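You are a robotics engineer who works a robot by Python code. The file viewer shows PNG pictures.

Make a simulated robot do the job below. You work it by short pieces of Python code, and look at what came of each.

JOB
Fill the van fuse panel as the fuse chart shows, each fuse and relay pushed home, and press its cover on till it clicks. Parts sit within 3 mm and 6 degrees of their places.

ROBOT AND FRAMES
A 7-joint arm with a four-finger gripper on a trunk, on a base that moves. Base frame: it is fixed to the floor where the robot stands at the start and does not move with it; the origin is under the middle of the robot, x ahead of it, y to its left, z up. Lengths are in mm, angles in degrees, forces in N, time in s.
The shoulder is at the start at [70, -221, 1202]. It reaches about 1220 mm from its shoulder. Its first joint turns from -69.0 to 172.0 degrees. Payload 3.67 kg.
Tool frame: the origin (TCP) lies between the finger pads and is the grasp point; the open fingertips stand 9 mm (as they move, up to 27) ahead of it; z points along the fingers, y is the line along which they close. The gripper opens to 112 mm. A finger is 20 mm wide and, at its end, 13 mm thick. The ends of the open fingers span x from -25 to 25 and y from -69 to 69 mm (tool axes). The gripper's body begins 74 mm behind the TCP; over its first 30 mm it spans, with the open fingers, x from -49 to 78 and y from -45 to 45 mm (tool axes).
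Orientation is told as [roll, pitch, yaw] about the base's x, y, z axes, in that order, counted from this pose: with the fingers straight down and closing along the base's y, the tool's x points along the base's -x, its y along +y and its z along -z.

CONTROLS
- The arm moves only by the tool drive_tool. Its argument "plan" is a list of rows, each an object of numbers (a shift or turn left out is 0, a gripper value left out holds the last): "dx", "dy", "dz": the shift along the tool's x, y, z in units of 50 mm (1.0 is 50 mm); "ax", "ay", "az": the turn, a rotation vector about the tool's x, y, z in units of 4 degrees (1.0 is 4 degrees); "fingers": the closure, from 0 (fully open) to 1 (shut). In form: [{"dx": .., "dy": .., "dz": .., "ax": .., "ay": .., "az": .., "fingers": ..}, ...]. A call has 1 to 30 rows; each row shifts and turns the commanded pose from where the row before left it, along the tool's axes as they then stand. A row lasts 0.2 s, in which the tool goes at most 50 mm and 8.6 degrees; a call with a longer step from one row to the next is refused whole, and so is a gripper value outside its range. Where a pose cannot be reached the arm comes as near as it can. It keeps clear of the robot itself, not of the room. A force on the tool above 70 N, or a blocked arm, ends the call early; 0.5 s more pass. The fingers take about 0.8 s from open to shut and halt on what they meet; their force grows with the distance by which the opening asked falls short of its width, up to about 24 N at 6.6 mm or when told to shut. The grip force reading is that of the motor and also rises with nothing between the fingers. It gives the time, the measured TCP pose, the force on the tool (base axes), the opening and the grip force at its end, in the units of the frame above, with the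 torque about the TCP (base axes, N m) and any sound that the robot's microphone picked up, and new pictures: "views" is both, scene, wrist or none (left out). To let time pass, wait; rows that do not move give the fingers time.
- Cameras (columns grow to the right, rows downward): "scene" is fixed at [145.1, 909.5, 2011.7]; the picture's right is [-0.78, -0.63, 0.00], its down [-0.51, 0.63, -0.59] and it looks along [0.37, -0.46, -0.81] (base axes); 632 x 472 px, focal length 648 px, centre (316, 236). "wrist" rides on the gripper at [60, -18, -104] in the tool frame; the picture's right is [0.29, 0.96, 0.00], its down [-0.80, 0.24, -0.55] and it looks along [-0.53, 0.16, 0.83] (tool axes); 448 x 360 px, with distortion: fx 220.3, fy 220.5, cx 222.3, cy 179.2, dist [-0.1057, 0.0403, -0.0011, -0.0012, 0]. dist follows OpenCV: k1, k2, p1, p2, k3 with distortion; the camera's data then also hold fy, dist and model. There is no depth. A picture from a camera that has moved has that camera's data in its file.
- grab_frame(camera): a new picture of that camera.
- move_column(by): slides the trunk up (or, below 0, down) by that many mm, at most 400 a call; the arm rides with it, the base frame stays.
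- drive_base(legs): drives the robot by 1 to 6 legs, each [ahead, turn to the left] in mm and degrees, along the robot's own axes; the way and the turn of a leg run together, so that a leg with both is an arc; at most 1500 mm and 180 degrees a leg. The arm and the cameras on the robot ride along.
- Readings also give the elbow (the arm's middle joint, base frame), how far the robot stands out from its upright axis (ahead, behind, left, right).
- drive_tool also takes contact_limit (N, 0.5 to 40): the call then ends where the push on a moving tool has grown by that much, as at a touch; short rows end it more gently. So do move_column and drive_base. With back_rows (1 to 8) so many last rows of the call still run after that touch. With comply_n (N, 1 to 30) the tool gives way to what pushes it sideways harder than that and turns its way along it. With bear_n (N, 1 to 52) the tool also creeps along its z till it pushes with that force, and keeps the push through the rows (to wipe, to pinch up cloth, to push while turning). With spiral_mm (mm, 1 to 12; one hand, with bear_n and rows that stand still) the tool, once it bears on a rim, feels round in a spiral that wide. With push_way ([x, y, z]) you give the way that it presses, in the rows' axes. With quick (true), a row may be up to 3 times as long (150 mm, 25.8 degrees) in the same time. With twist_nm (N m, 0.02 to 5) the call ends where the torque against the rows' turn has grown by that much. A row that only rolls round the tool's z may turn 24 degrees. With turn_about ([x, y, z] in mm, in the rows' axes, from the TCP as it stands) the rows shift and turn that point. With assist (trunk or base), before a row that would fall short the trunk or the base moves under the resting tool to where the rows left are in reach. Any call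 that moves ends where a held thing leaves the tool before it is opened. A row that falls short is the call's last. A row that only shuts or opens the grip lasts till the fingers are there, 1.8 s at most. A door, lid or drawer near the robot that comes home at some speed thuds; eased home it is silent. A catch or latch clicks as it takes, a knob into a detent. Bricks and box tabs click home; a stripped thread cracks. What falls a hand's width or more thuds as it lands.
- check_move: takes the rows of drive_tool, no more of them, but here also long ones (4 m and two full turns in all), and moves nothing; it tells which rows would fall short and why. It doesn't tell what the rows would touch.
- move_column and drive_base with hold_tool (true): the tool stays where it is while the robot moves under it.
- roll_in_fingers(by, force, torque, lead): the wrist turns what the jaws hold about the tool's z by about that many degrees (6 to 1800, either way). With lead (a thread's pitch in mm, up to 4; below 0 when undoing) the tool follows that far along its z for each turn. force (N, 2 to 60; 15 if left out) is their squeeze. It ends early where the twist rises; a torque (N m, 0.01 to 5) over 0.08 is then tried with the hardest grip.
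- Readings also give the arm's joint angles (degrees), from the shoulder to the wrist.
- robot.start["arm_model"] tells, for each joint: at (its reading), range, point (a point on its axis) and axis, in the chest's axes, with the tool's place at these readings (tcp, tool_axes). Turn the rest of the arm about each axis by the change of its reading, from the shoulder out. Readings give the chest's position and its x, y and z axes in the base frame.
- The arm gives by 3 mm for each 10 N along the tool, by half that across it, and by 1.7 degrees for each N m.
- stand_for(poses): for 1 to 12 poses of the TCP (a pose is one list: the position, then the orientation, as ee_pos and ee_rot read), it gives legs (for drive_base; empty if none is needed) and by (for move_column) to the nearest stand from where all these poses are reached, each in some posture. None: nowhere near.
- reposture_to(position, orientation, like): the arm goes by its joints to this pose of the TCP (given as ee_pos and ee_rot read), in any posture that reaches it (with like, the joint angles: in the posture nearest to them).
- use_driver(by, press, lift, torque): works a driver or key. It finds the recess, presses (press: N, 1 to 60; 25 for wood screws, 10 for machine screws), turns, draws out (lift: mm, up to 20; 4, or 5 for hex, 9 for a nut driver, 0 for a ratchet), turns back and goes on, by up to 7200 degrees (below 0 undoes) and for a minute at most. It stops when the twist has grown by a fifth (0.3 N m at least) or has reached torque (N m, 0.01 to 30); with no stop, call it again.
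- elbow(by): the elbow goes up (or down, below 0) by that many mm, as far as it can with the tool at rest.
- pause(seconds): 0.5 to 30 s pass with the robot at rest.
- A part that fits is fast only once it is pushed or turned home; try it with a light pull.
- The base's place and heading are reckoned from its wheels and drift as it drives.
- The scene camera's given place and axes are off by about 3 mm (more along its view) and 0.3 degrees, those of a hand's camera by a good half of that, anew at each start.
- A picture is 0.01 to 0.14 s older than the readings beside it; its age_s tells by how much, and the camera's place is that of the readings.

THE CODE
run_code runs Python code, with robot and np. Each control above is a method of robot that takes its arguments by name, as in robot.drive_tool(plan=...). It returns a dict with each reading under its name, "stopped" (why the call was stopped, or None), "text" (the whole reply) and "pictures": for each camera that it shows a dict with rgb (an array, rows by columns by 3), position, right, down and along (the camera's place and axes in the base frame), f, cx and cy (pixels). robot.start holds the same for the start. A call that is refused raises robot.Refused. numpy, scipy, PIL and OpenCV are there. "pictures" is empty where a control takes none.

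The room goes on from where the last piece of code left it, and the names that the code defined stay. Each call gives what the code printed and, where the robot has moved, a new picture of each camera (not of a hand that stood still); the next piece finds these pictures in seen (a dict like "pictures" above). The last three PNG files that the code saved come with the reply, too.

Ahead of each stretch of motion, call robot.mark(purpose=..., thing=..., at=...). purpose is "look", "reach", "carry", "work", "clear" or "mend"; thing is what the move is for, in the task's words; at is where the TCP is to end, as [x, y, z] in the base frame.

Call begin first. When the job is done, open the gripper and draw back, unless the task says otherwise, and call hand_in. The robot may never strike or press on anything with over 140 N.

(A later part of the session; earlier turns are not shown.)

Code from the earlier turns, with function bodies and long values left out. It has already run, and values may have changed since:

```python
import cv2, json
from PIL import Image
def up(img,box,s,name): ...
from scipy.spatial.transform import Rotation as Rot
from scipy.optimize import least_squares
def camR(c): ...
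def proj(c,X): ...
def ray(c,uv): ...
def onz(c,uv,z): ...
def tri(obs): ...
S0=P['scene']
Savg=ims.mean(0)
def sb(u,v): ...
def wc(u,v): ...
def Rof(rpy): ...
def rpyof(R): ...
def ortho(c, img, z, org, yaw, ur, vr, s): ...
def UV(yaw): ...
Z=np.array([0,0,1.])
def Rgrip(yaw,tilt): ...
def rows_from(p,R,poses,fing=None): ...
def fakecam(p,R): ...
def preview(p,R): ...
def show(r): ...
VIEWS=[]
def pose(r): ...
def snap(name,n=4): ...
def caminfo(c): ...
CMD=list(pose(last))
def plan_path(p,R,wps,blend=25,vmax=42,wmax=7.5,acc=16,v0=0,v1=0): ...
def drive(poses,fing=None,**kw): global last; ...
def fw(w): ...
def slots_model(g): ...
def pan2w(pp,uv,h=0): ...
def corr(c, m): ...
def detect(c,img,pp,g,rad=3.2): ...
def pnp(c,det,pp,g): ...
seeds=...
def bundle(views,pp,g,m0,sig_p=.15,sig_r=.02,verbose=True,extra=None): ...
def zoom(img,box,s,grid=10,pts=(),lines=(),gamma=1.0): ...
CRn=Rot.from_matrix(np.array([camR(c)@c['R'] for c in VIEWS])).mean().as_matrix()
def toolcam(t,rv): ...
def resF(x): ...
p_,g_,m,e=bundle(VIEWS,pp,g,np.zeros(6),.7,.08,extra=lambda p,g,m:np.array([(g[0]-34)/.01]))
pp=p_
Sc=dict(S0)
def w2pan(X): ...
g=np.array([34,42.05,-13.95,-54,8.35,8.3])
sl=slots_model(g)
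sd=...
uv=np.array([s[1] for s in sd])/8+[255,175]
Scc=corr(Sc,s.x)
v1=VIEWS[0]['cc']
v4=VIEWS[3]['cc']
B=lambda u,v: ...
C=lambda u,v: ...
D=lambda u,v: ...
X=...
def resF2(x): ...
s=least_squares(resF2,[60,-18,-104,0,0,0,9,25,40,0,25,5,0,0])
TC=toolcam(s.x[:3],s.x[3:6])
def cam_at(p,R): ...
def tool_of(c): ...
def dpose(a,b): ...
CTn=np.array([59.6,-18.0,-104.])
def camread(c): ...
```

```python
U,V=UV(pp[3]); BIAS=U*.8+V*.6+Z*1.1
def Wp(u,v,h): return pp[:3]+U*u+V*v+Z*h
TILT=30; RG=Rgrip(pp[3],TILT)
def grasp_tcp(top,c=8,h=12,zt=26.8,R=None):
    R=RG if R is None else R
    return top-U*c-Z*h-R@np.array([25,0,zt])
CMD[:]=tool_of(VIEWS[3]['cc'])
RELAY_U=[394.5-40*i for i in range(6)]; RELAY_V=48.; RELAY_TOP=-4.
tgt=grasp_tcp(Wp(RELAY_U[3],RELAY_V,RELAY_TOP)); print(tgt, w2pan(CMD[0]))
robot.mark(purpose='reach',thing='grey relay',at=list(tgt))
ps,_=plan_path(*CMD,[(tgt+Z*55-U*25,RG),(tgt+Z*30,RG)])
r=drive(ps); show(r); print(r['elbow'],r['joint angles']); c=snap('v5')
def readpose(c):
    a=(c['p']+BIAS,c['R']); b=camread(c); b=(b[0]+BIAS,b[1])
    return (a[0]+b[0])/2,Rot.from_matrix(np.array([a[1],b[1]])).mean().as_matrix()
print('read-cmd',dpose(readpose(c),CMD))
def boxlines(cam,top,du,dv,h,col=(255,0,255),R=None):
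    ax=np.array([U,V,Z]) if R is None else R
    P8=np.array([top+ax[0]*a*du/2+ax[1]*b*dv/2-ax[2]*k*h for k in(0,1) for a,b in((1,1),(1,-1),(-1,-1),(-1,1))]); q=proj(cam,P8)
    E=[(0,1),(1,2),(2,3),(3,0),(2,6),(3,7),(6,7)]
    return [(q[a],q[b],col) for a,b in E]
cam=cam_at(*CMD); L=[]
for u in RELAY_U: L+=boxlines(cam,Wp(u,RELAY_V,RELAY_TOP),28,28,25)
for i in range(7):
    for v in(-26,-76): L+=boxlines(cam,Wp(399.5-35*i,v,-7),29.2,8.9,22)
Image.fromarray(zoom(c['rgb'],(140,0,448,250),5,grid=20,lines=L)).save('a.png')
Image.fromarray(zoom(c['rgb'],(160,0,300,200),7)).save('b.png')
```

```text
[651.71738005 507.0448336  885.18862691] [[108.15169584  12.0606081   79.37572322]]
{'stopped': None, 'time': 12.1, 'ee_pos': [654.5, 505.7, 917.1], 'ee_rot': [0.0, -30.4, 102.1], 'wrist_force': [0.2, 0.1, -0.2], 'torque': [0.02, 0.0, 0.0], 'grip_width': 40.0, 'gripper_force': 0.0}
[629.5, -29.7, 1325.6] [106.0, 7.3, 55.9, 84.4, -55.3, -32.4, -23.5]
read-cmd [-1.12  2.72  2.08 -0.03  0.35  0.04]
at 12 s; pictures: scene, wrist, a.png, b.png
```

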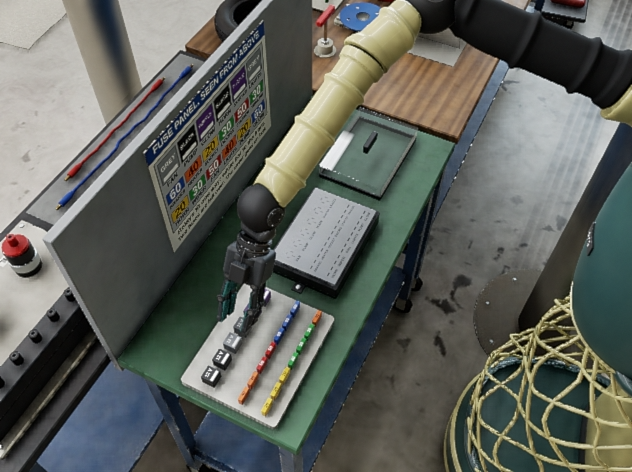

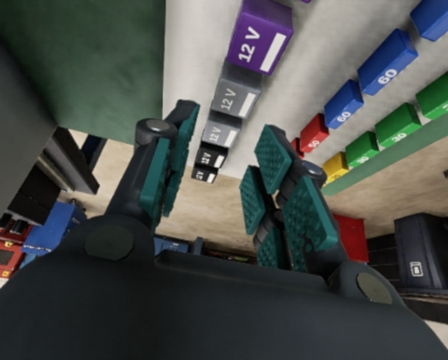

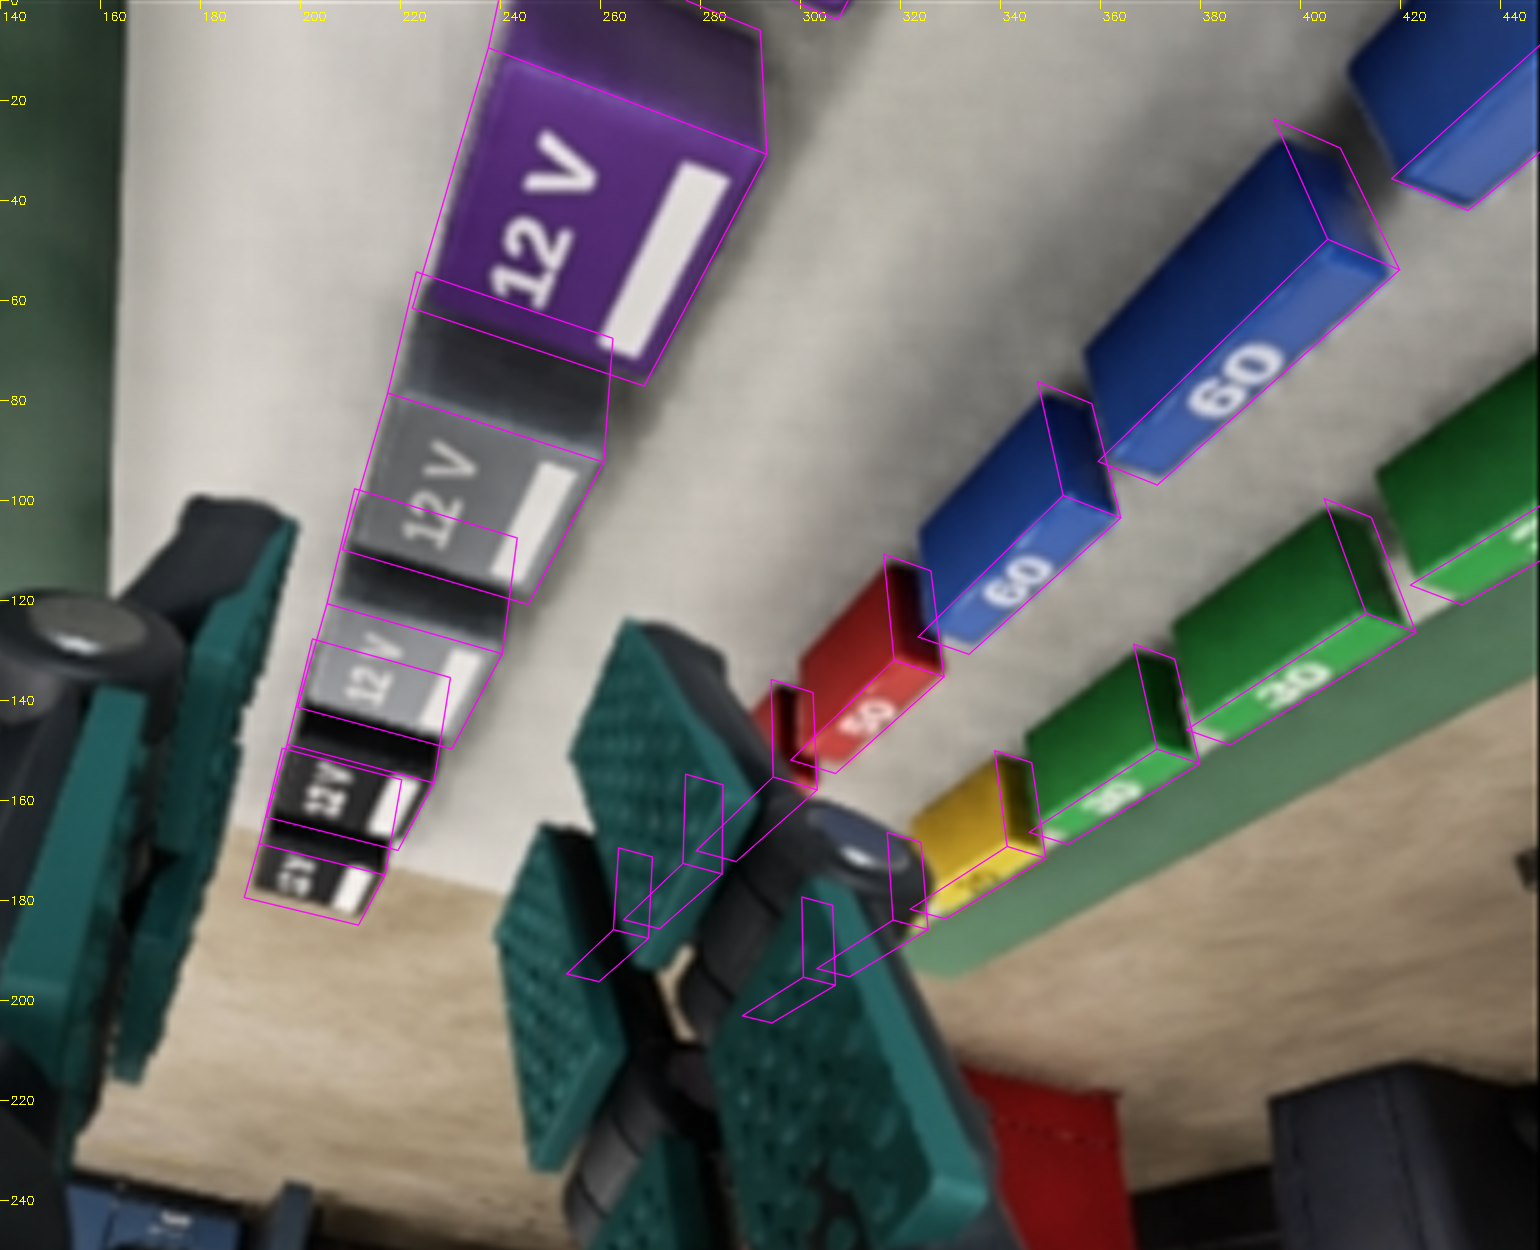

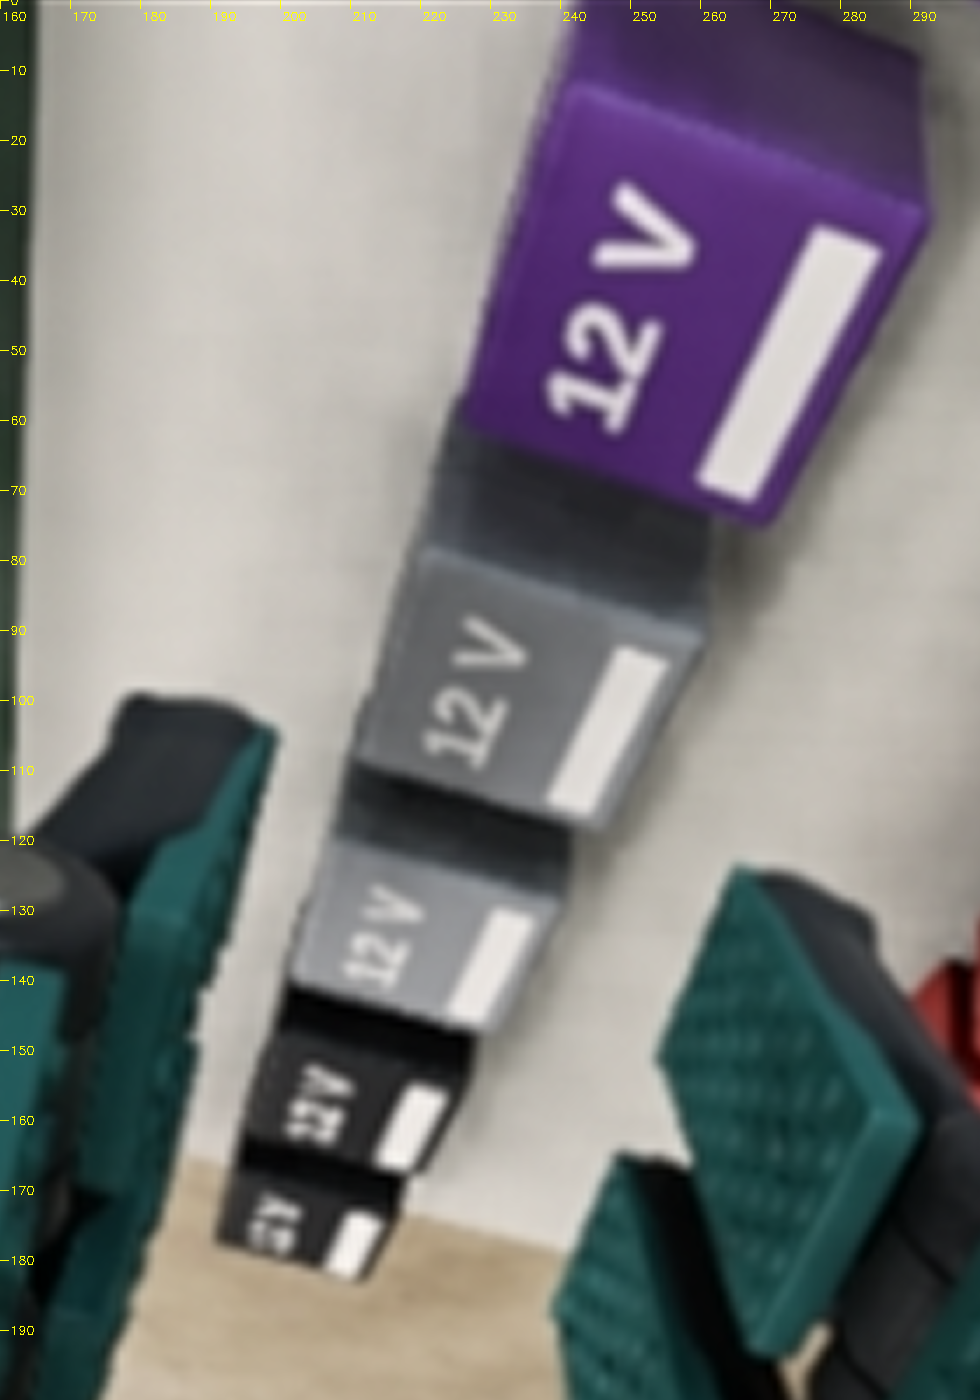

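```python
def ray_hits(o,Pts,cen,half,A):
    # does the segment o->P pass through the box (centre cen, half sizes, axes rows A)?
    oo=A@(o-cen); d=(Pts-o)@A.T; d=np.where(abs(d)<1e-9,1e-9,d)
    t1=(-half-oo)/d; t2=(half-oo)/d; tn=np.minimum(t1,t2).max(1); tf=np.maximum(t1,t2).min(1)
    return (tn<tf)&(tn<1)&(tf>0)
def finger_boxes(p,R,w,zt=26.8,pad=1.):
    B=[]
    for sg in(-1,1):
        B.append((p+R@np.array([0,sg*(w/2+8),zt-23]),np.array([25+pad,8+pad,23+pad]),R.T))
        B.append((p+R@np.array([0,sg*(w/2+15+2),zt-47]),np.array([27+pad,15,13]),R.T))
        B.append((p+R@np.array([0,sg*((w/2+32)/2+12),-55]),np.array([27+pad,14+abs(32-w/2)/4,25]),R.T))
    return B
def edge_samples(boxes,step=1.5,bottom=True):
    Pt=[];Dr=[];Id=[];Loc=[]
    for bi,(cen,half,A) in enumerate(boxes):
        for ax in range(3):
            o1,o2=[k for k in range(3) if k!=ax]
            n=max(2,int((2*half[ax]-3.5)/step)); t=np.linspace(-half[ax]+1.8,half[ax]-1.8,n)
            for s1 in(-1,1):
                for s2 in(-1,1):
                    if not bottom and ax!=2 and s2<0: continue
                    l=np.zeros((n,3)); l[:,ax]=t; l[:,o1]=s1*(half[o1]-.25); l[:,o2]=s2*(half[o2]-.25)
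                    Pt.append(cen+l@A); Dr.append(np.tile(A[ax],(n,1))); Id+=[bi]*n; Loc.append(l/half)
    return np.vstack(Pt),np.vstack(Dr),np.array(Id),np.vstack(Loc)
def find_edges(cam,img,boxes,occl,rng=4,thr=7,bottom=True,rowmax=235):
    Pt,Dr,Id,Loc=edge_samples(boxes,bottom=bottom); o=cam['position']
    vis=((Pt-o)@cam['along'])>30
    rel=(Pt-o)@camR(cam).T; vis&=np.hypot(rel[:,0],rel[:,1])<1.6*rel[:,2]
    for cen,half,A in boxes: vis&=~ray_hits(o,Pt,cen,half-.45,A)
    for bi,(cen,half,A) in enumerate(boxes): vis&=~(ray_hits(o,Pt,cen,half+.8,A)&(Id!=bi))
    for cen,half,A in occl: vis&=~ray_hits(o,Pt,cen,half,A)
    q=proj(cam,Pt); vis&=(q[:,0]>rng+2)&(q[:,0]<img.shape[1]-rng-3)&(q[:,1]>rng+2)&(q[:,1]<rowmax)
    Pt,Dr,Id,Loc,q=Pt[vis],Dr[vis],Id[vis],Loc[vis],q[vis]
    t=proj(cam,Pt+Dr*.5)-q; t/=np.linalg.norm(t,axis=1,keepdims=True); nrm=np.c_[-t[:,1],t[:,0]]
    ss=np.arange(-rng-.5,rng+.51,.25); I=img.astype(np.float32); prof=0
    for a in(-1,0,1):
        xy=q[:,None]+nrm[:,None]*ss[None,:,None]+a*t[:,None]
        prof=prof+cv2.remap(I,xy[...,0].astype(np.float32),xy[...,1].astype(np.float32),cv2.INTER_CUBIC)/3
    gr=np.linalg.norm(prof[:,4:]-prof[:,:-4],axis=2); sm=ss[2:-2]
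    k=(gr*np.exp(-.5*(sm/(rng*.9))**2)).argmax(1); gm=gr[np.arange(len(k)),k]
    wgt=np.clip(gr-.6*gm[:,None],0,None)*(abs(sm[None]-sm[k][:,None])<1.3); off=(wgt*sm).sum(1)/(wgt.sum(1)+1e-9)
    ok=(gm>thr)&(k>0)&(k<len(sm)-1)
    return dict(P=Pt[ok],n=nrm[ok],q=(q+nrm*off[:,None])[ok],w=np.clip(gm[ok]/40,0.2,1),id=Id[ok],loc=Loc[ok])
AX=np.array([U,V,Z])
TR=dict(ru=394.5,rv=48.,rz=-4.,fu=399.5,v1=-26.,v2=-76.,fz=-7.,rs=28.,rh=25.,fl=29.2,ft=8.9,fh=22.)
present={('R',i):True for i in range(6)}; present.update({(r_,i):True for r_ in'MF' for i in range(7)})
def tray_top(k,T=None):
    T=T or TR
    if k[0]=='R': return Wp(T['ru']-40*k[1],T['rv'],T['rz'])
    return Wp(T['fu']-35*k[1],T['v1'] if k[0]=='M' else T['v2'],T['fz'])
def dims(kind,T=None):
    T=T or TR
    return np.array([T['rs'],T['rs'],T['rh']]) if kind=='R' else np.array([T['fl'],T['ft'],T['fh']])
def tray_boxes(T=None):
    return [(tray_top(k,T)-Z*dims(k[0],T)[2]/2,dims(k[0],T)/2,AX) for k in present if present[k]]
def shift(po,x): return po[0]+AX.T@x[:3],Rot.from_rotvec(np.radians(AX.T@x[3:6])).as_matrix()@po[1]
def fit_tray_geom(c,po):
    keys=['rv','rz','fu','v1','v2','fz','rs','rh','fl','ft','fh','ru']; T=dict(TR); x=np.r_[np.zeros(6),[T[k] for k in keys]]; x0=x.copy()
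    sig=np.r_[1,1,1,.25,.25,.25,[1,1.5,1,1,1,1.5,1.5,1.5,1.5,1,1.5,1]]
    for rng in(4,3,2.5,2):
        T=dict(zip(keys,x[6:])); pz=shift(po,x[:6]); E=find_edges(cam_at(*pz),c['rgb'],tray_boxes(T),finger_boxes(*pz,c['w']),rng=rng)
        def res(x):
            B=tray_boxes(dict(zip(keys,x[6:]))); cen=np.array([b[0] for b in B]); hf=np.array([b[1] for b in B]); hf0=np.array([b[1] for b in tray_boxes(T)])
            X=cen[E['id']]+(E['loc']*hf[E['id']])@AX
            return np.r_[((proj(cam_at(*shift(po,x[:6])),X)-E['q'])*E['n']).sum(1)*E['w']/.6,(x-x0)/sig]
        s=least_squares(res,x,loss='soft_l1'); x=s.x
    return x,dict(zip(keys,np.round(x[6:],2))),E,s
x,T,E,s=fit_tray_geom(c,CMD); print(np.round(x[:6],2),T,len(E['P']),np.sqrt(np.mean(s.fun**2)))
cam=cam_at(*shift(CMD,x[:6])); L=[]
for k in present: L+=boxlines(cam,tray_top(k,T),*dims(k[0],T))
Image.fromarray(zoom(c['rgb'],(140,0,448,250),5,grid=20,lines=L,pts=E['q'])).save('a.png')
```

```text
[-0.3   0.81  1.24  0.01  0.17  0.04] {'rv': np.float64(49.29), 'rz': np.float64(-5.29), 'fu': np.float64(400.23), 'v1': np.float64(-27.08), 'v2': np.float64(-76.94), 'fz': np.float64(-7.91), 'rs': np.float64(26.46), 'rh': np.float64(-0.0), 'fl': np.float64(28.84), 'ft': np.float64(8.93), 'fh': np.float64(20.58), 'ru': np.float64(394.18)} 977 1.0032401420269446
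at 12 s; pictures: a.png
```

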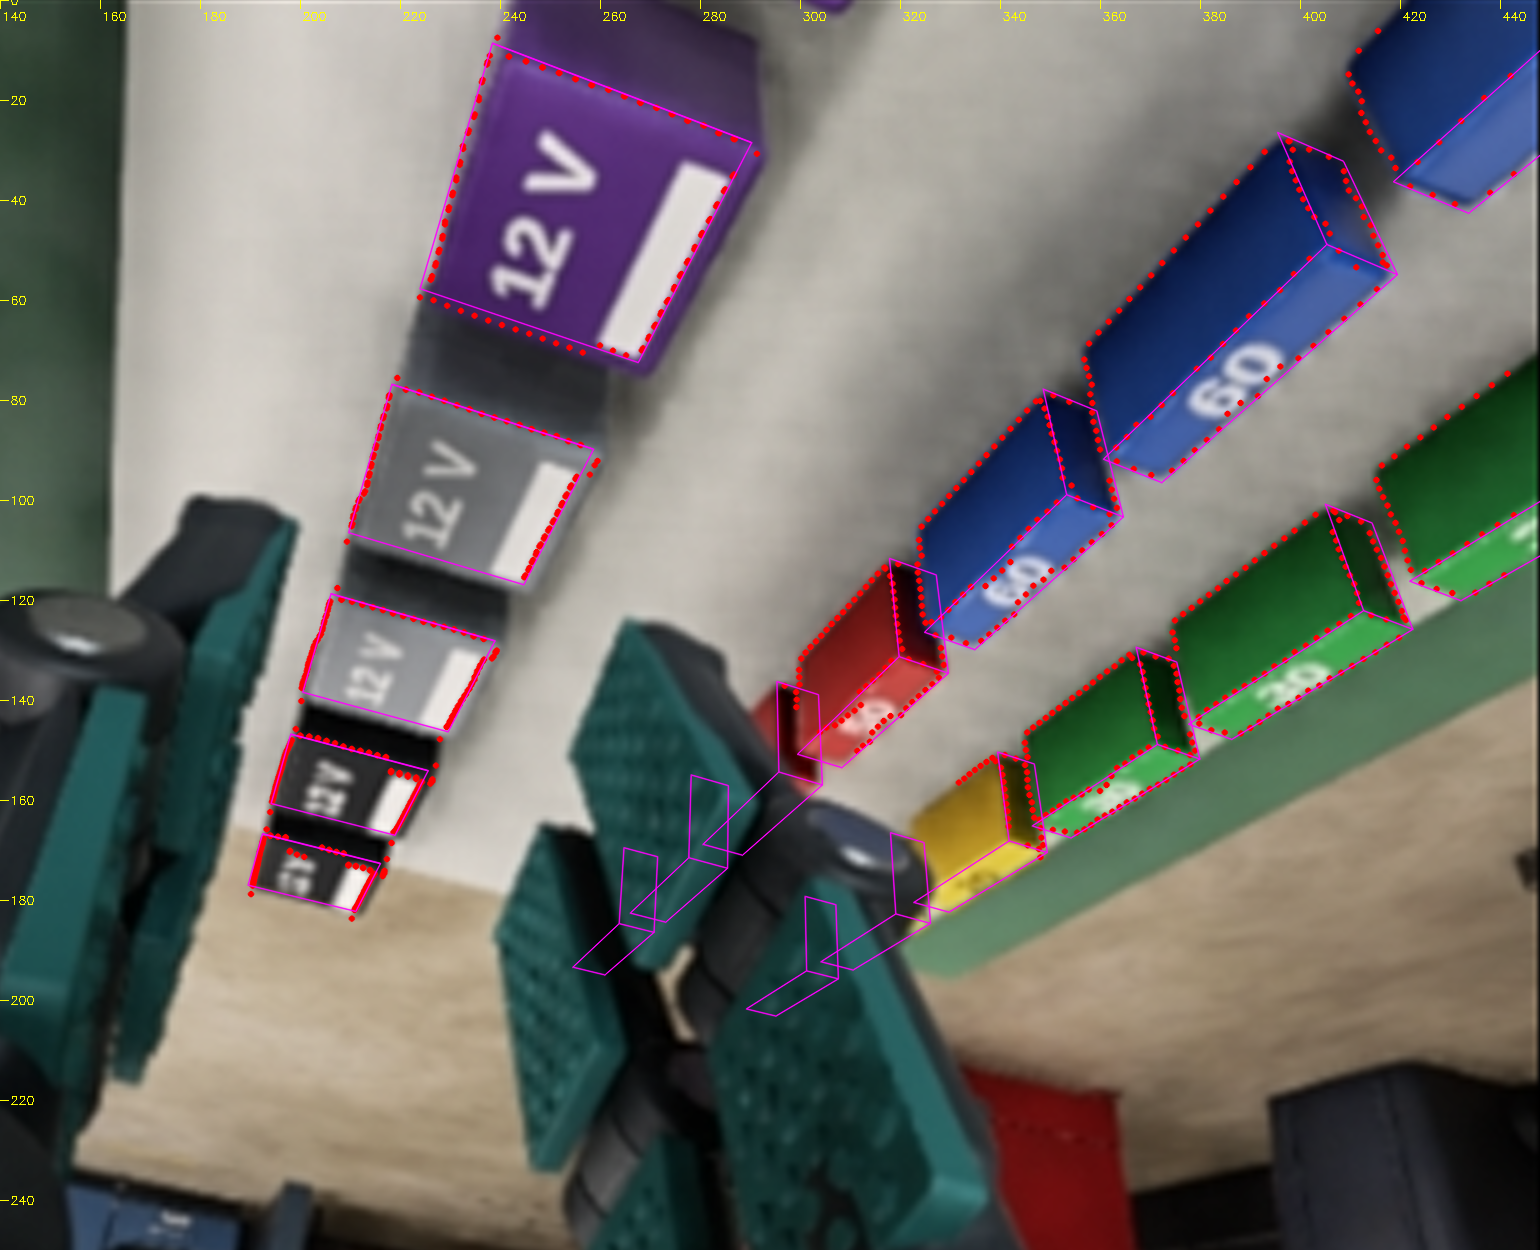

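```python
BAR=dict(bl=23.,bw=5.,bv=-8.8)
def part_samples(cen,half,A,o,kind,bar=None,step=1.5,bev=.25,bottom=True):
    """silhouette samples of a box seen from o, plus a relay's white bar. gives local coords, direction, inward ref, polarity, isbar"""
    oo=A@(o-cen); out=[]
    for ax in range(3):
        o1,o2=[k for k in range(3) if k!=ax]
        n=max(2,int((2*half[ax]-3.5)/step)); t=np.linspace(-half[ax]+1.8,half[ax]-1.8,n)
        for s1 in(-1,1):
            for s2 in(-1,1):
                f1=s1*oo[o1]>half[o1]; f2=s2*oo[o2]>half[o2]
                if f1==f2: continue
                if not bottom and ax!=2 and s2<0: continue
                l=np.zeros((n,3)); l[:,ax]=t; l[:,o1]=s1*(half[o1]-bev); l[:,o2]=s2*(half[o2]-bev)
                ins=l.copy(); ins[:,o1]-=s1; ins[:,o2]-=s2
                out.append((l,np.tile(np.eye(3)[ax],(n,1)),ins,np.ones(n),np.zeros(n,bool)))
    if kind=='R':
        b=bar or BAR; bc=np.array([0,b['bv'],half[2]]); hb=[b['bl']/2,b['bw']/2]
        for ax in(0,1):
            n=[12,4][ax]; t=np.linspace(-hb[ax]+1.2,hb[ax]-1.2,n)
            for s1 in(-1,1):
                l=np.tile(bc,(n,1)); l[:,ax]+=t; l[:,1-ax]+=s1*hb[1-ax]; ins=l.copy(); ins[:,1-ax]-=s1
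                out.append((l,np.tile(np.eye(3)[ax],(n,1)),ins,-np.ones(n),np.ones(n,bool)))
    return [np.concatenate([q[k] for q in out]) for k in range(5)]
def find_edges(cam,img,boxes,kinds,occl,rng=4,thr=9,bar=None,rowmax=235,bottom=True,behind=()):
    o=cam['position']; S=[part_samples(*b,o,k,bar,bottom=bottom) for b,k in zip(boxes,kinds)]
    Loc=np.vstack([s[0] for s in S]); Id=np.concatenate([[i]*len(s[0]) for i,s in enumerate(S)]); pol=np.concatenate([s[3] for s in S]); isb=np.concatenate([s[4] for s in S])
    Pt=np.vstack([b[0]+s[0]@b[2] for b,s in zip(boxes,S)]); Dr=np.vstack([s[1]@b[2] for b,s in zip(boxes,S)]); In=np.vstack([b[0]+s[2]@b[2] for b,s in zip(boxes,S)])
    rel=(Pt-o)@camR(cam).T; vis=(rel[:,2]>30)&(np.hypot(rel[:,0],rel[:,1])<1.6*rel[:,2])
    far=o+(Pt-o)*3
    for bi,(cen,half,A) in enumerate(boxes):
        vis&=~(ray_hits(o,Pt,cen,half+1,A)&(Id!=bi)); vis&=~(ray_hits(o,far,cen,half+1,A)&(Id!=bi)&~isb)
    for cen,half,A in occl: vis&=~ray_hits(o,Pt,cen,half,A)&~(ray_hits(o,far,cen,half,A)&~isb)
    for cen,half,A in behind: vis&=~(ray_hits(o,far,cen,half+1,A)&~isb)
    q=proj(cam,Pt); vis&=(q[:,0]>rng+2)&(q[:,0]<img.shape[1]-rng-3)&(q[:,1]>rng+2)&(q[:,1]<rowmax)
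    Pt,Dr,In,Id,Loc,q,pol,isb=[a[vis] for a in(Pt,Dr,In,Id,Loc,q,pol,isb)]
    t=proj(cam,Pt+Dr*.5)-q; t/=np.linalg.norm(t,axis=1,keepdims=True); nrm=np.c_[-t[:,1],t[:,0]]
    nrm*=np.sign(((q-proj(cam,In))*nrm).sum(1))[:,None]
    ss=np.arange(-rng-.5,rng+.51,.25); I=img.min(2).astype(np.float32); prof=0
    for a in(-.7,0,.7):
        xy=q[:,None]+nrm[:,None]*ss[None,:,None]+a*t[:,None]
        prof=prof+cv2.remap(I,xy[...,0].astype(np.float32),xy[...,1].astype(np.float32),cv2.INTER_CUBIC)/3
    gr=(prof[:,4:]-prof[:,:-4])*pol[:,None]; sm=ss[2:-2]
    k=(gr*np.exp(-.5*(sm/(rng*.9))**2)).argmax(1); gm=gr[np.arange(len(k)),k]
    wgt=np.clip(gr-.6*gm[:,None],0,None)*(abs(sm[None]-sm[k][:,None])<1.3); off=(wgt*sm).sum(1)/(wgt.sum(1)+1e-9)
    ok=(gm>thr)&(k>0)&(k<len(sm)-1)
    return dict(P=Pt[ok],n=nrm[ok],q=(q+nrm*off[:,None])[ok],w=np.clip(gm[ok]/35,0.2,1),id=Id[ok],loc=Loc[ok],bar=isb[ok])
def tray_kinds(): return [k[0] for k in present if present[k]]
def fit_tray_geom(c,po):
    keys=['rv','rz','fu','v1','v2','fz','rs','rh','fl','ft','fh','ru','bl','bw','bv']; T={**TR,**BAR}; x=np.r_[np.zeros(6),[T[k] for k in keys]]; x0=x.copy()
    sig=np.r_[1,1,1,.25,.25,.25,[1,1.5,1,1,1,1.5,1.5,1.5,1.5,1,1.5,1,2,2,2]]
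    for rng in(4,3,2.5,2):
        T=dict(zip(keys,x[6:])); pz=shift(po,x[:6]); E=find_edges(cam_at(*pz),c['rgb'],tray_boxes(T),tray_kinds(),finger_boxes(*pz,c['w']),rng=rng,bar=T)
        hf0=np.array([b[1] for b in tray_boxes(T)])
        def res(x):
            T2=dict(zip(keys,x[6:])); B=tray_boxes(T2); cen=np.array([b[0] for b in B]); hf=np.array([b[1] for b in B])
            l=E['loc']*(hf/hf0)[E['id']]; b=E['bar']
            l[b,0]=E['loc'][b,0]*T2['bl']/T['bl']; l[b,1]=T2['bv']+(E['loc'][b,1]-T['bv'])*T2['bw']/T['bw']
            X=cen[E['id']]+l@AX
            return np.r_[((proj(cam_at(*shift(po,x[:6])),X)-E['q'])*E['n']).sum(1)*E['w']/.6,(x-x0)/sig]
        s=least_squares(res,x,loss='soft_l1'); x=s.x
    return x,{k:round(float(v),2) for k,v in zip(keys,x[6:])},E,s
x,T,E,s=fit_tray_geom(c,CMD); print(np.round(x[:6],2),T,len(E['P']),np.sqrt(np.mean(s.fun**2)))
cam=cam_at(*shift(CMD,x[:6])); L=[]
for k in present: L+=boxlines(cam,tray_top(k,T),*dims(k[0],T))
Image.fromarray(zoom(c['rgb'],(140,0,448,250),5,grid=20,lines=L,pts=E['q'])).save('a.png')
```

```text
[-0.89  1.5   0.79  0.17  0.36  0.09] {'rv': 48.24, 'rz': -4.59, 'fu': 399.75, 'v1': -26.63, 'v2': -76.62, 'fz': -8.01, 'rs': 27.51, 'rh': 25.52, 'fl': 28.59, 'ft': 8.65, 'fh': 20.97, 'ru': 394.96, 'bl': 22.57, 'bw': 5.18, 'bv': -8.46} 582 0.4454991330376322
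at 12 s; pictures: a.png
```

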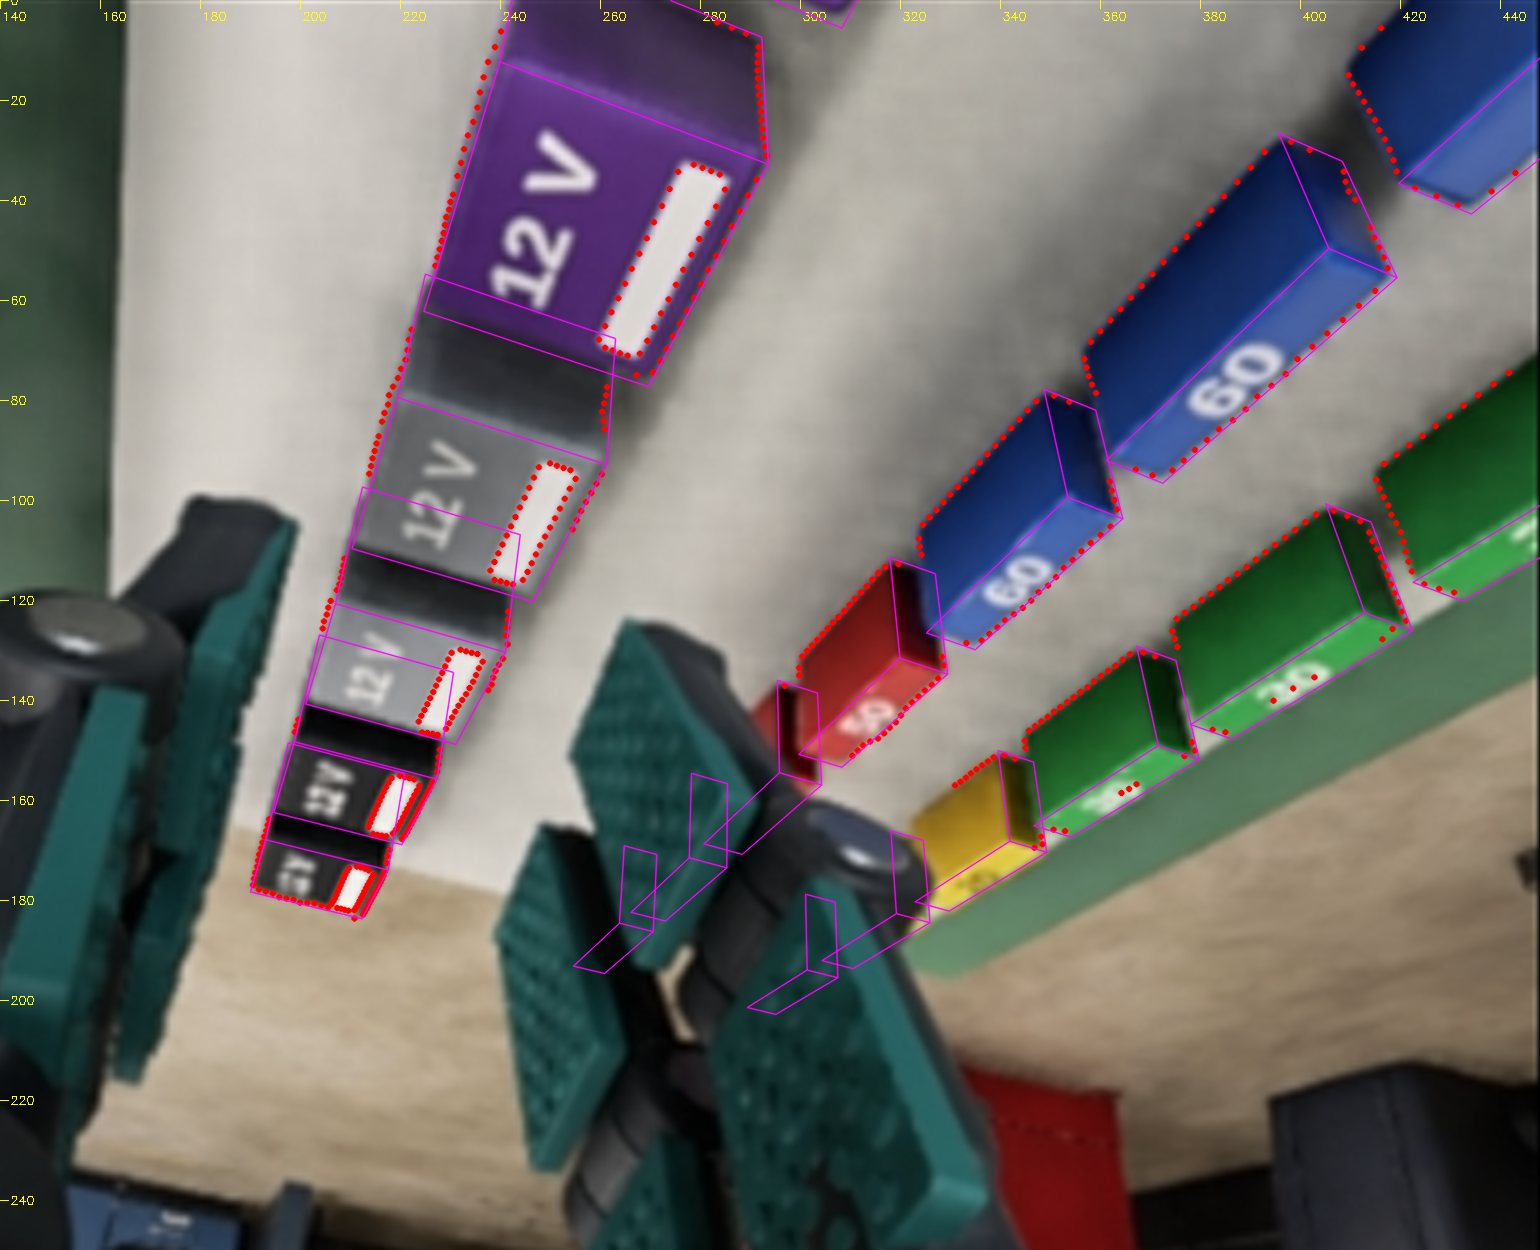

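```python
TR={k:T[k] for k in TR}; BAR={k:T[k] for k in BAR}
CMD[:]=shift(CMD,x[:6])
key=('R',3); tgt=grasp_tcp(tray_top(key))
ps,_=plan_path(*CMD,[(tgt,RG)],vmax=14,acc=8)
r=drive(ps+[ps[-1]],contact_limit=8); show(r)
if not r['stopped']:
    r=drive([tuple(CMD)],fing=[fw(14)]); print(r['text'])
c=snap('v6'); print('read-cmd',dpose(readpose(c),CMD))
cam=cam_at(*CMD); L=[]
for k in present: L+=boxlines(cam,tray_top(k),*dims(k[0]))
Image.fromarray(zoom(c['rgb'],(140,0,448,250),5,grid=20,lines=L)).save('a.png')
Image.fromarray(zoom(c['rgb'],(160,60,300,220),8,gamma=.8)).save('b.png')
```

```text
{'stopped': None, 'time': 14.1, 'ee_pos': [650.2, 507.6, 884.4], 'ee_rot': [-0.3, -29.9, 102.4], 'wrist_force': [-0.3, -0.2, -0.9], 'torque': [0.0, 0.0, -0.01], 'grip_width': 40.0, 'gripper_force': 0.1}
time: 14.6
ee_pos: [650.4, 507.6, 884.5]
ee_rot: [-0.3, -29.9, 102.4]
wrist_force: [-0.4, -0.2, 0.8]
mean force: [-0.46, 0.13, 0.33]
torque: [-0.03, -0.04, -0.01]
grip_width: 28.2
gripper_force: 23.8
joint angles: [104.5, 6.0, 54.1, 83.7, -55.9, -30.4, -23.4]
elbow: [626.7, -19.1, 1311.9]
joints allow a turn about the tool's z of: [270.0, -160.0]
trunk travel left (down, up): [-650.0, 190.0]
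robot x, y, heading: [-2.3, 4.4, 21.6]
stands out: [840.0, 280.0, 300.0, 336.0]
chest position: [-0.4, 1.3, 1203.9]
chest axes: [[0.9307, 0.3657, -0.0002], [-0.3657, 0.9307, 0.0001], [0.0002, 0.0, 1.0]]
read-cmd [ 0.78 -0.27  0.38 -0.31 -0.07  0.16]
at 15 s; pictures: scene, wrist, a.png, b.png
```

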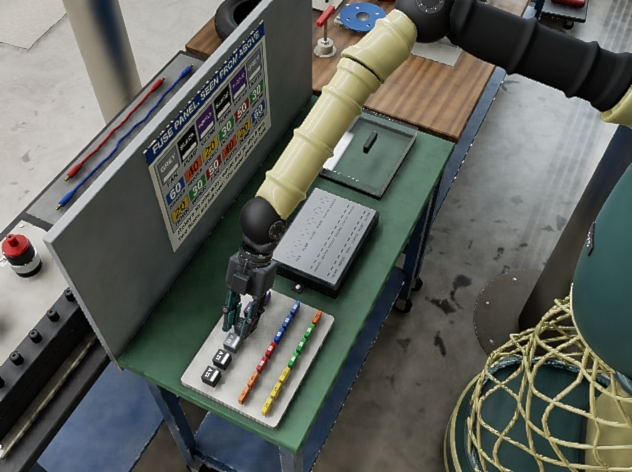

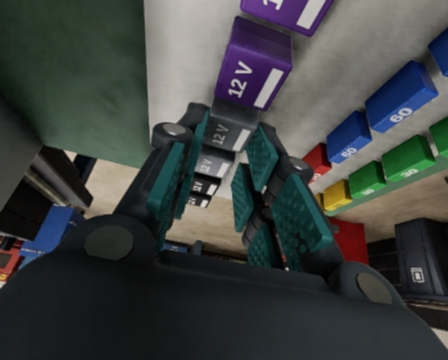

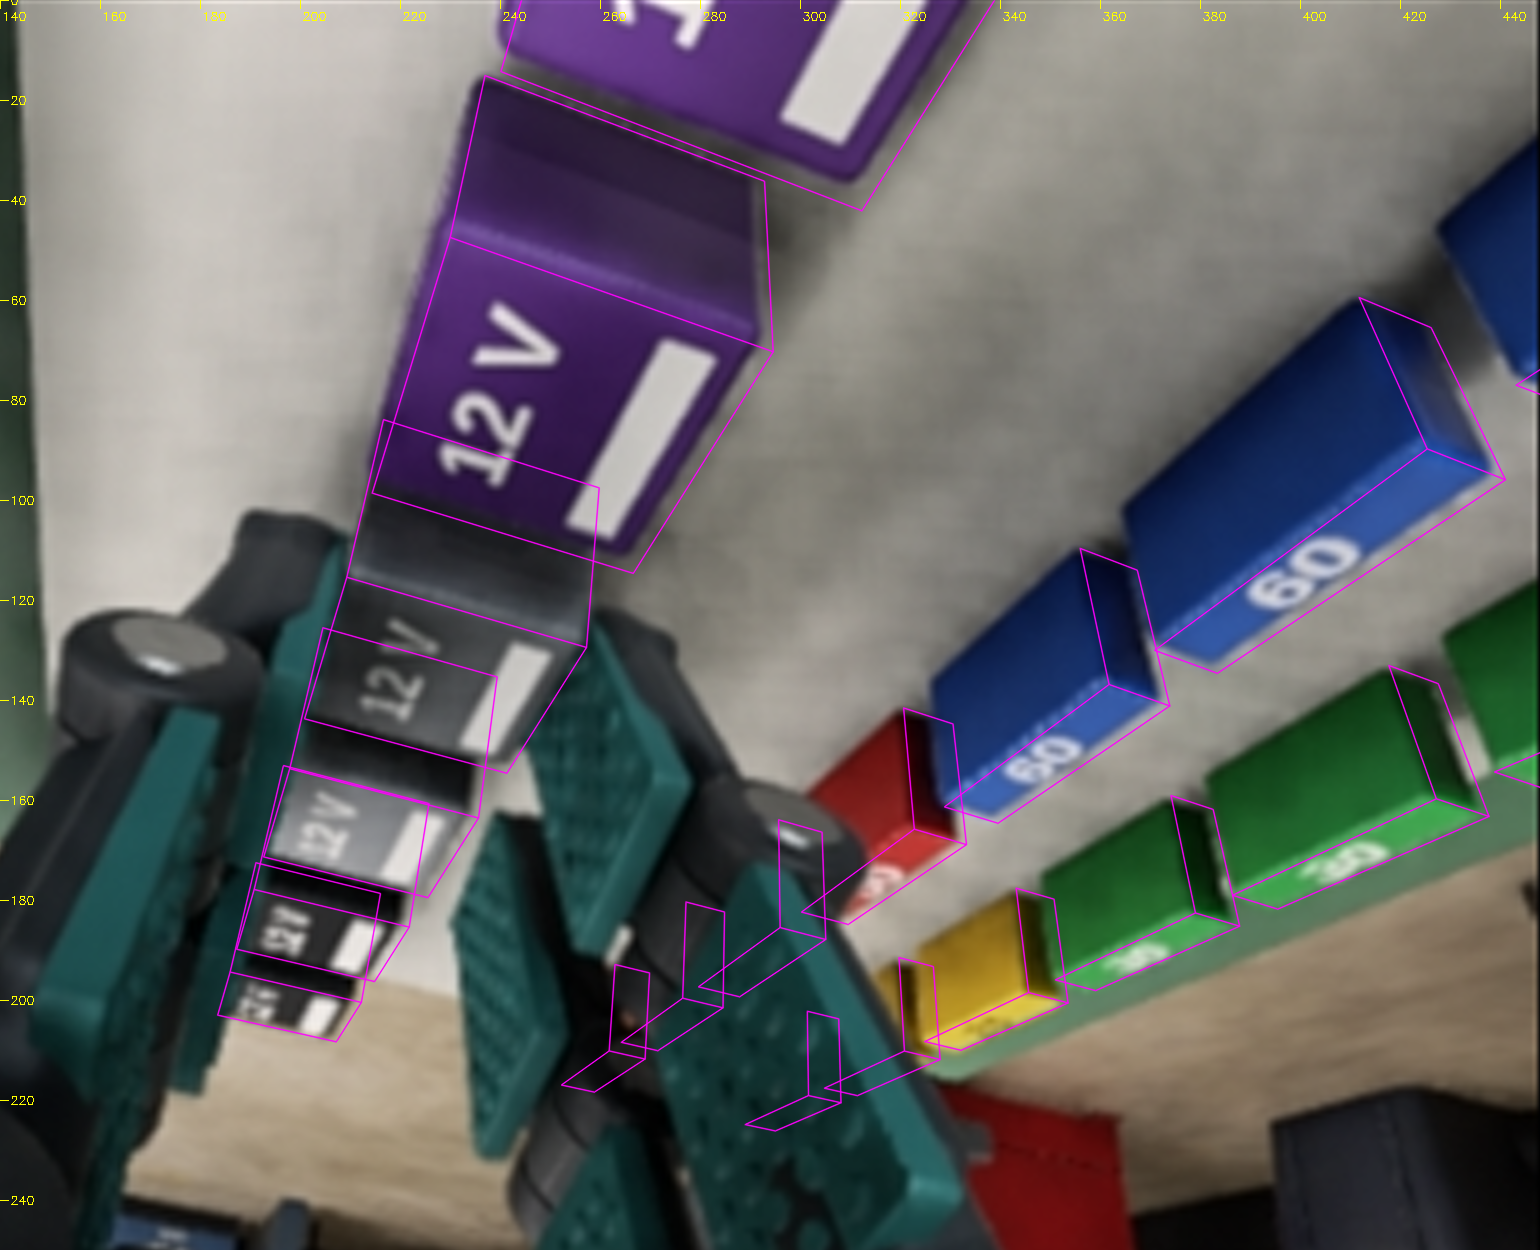

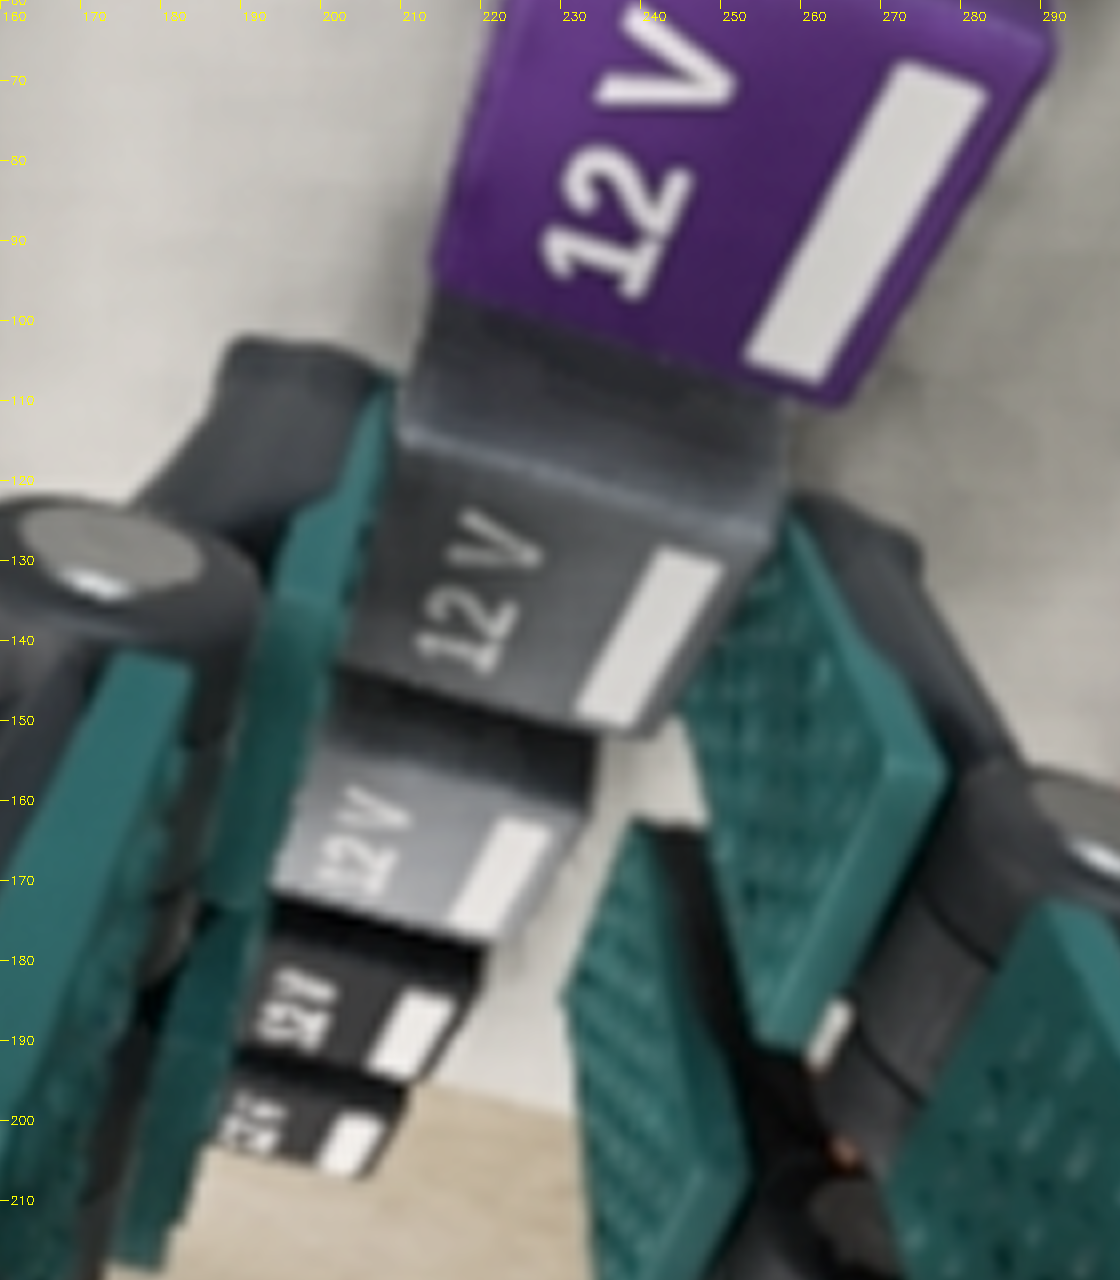

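```python
def locate_tray(c,po,sig=(1.5,1.5,1.5,.3,.3,.3),rngs=(4,3,2)):
    x=np.zeros(6)
    for rng in rngs:
        pz=shift(po,x); E=find_edges(cam_at(*pz),c['rgb'],tray_boxes(),tray_kinds(),finger_boxes(*pz,c['w']),rng=rng)
        s=least_squares(lambda x:np.r_[((proj(cam_at(*shift(po,x)),E['P'])-E['q'])*E['n']).sum(1)*E['w']/.8,x/np.array(sig)],x,loss='soft_l1'); x=s.x
    return shift(po,x),x,E,np.sqrt(np.mean(s.fun**2))*.8
po,x,E,e=locate_tray(c,CMD); print(np.round(x,2),len(E['P']),e)
CMD[:]=po
HAND=(po[1].T@(tray_top(key)-po[0]),AX@po[1])   # part top centre, part axes (rows) in the tool frame
print('top in tool',HAND[0])
present[key]=False
def slot_uv(row,i): return ((2.5-i)*34,{'R':g[1],'M':g[2],'F':g[3]}[row])
def tool_for(top,H,tiltfix=True):
    R=AX.T@H[1]; return top-R@H[0],R
dest=('R',0); home=Wp(*slot_uv(*dest),TR['rh'])
robot.mark(purpose='carry',thing='grey relay to the FAN socket',at=list(tool_for(home,HAND)[0]))
ps,_=plan_path(*CMD,[(CMD[0]+Z*22,CMD[1])],vmax=10,acc=6)
r=drive(ps,contact_limit=25); print(r['text'])
c=snap('v7'); print('read-cmd',dpose(readpose(c),CMD))
Image.fromarray(zoom(c['rgb'],(160,40,300,200),8,gamma=.8,lines=boxlines(TC,HAND[0],*dims('R'),R=HAND[1]))).save('b.png')
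```

```text
[ 0.66 -1.11  0.   -0.09 -0.28  0.18] 513 0.45704896689348473
top in tool [12.55263604 -1.07535038 20.1377247 ]
time: 16.0
ee_pos: [649.4, 506.5, 906.0]
ee_rot: [-0.3, -29.9, 102.4]
wrist_force: [1.0, -0.7, -0.5]
torque: [-0.04, 0.0, 0.01]
grip_width: 28.2
gripper_force: 24.1
joint angles: [106.2, 6.4, 54.6, 84.6, -55.0, -31.3, -23.2]
elbow: [628.6, -23.6, 1325.8]
joints allow a turn about the tool's z of: [270.0, -160.0]
trunk travel left (down, up): [-650.0, 190.0]
robot x, y, heading: [-2.3, 4.4, 21.7]
stands out: [838.0, 280.0, 300.0, 339.0]
chest position: [-0.4, 1.3, 1203.9]
chest axes: [[0.9307, 0.3657, -0.0001], [-0.3657, 0.9307, 0.0001], [0.0001, 0.0, 1.0]]
read-cmd [-0.49  0.18  0.48 -0.18  0.17 -0.03]
at 16 s; pictures: scene, wrist, b.png
```

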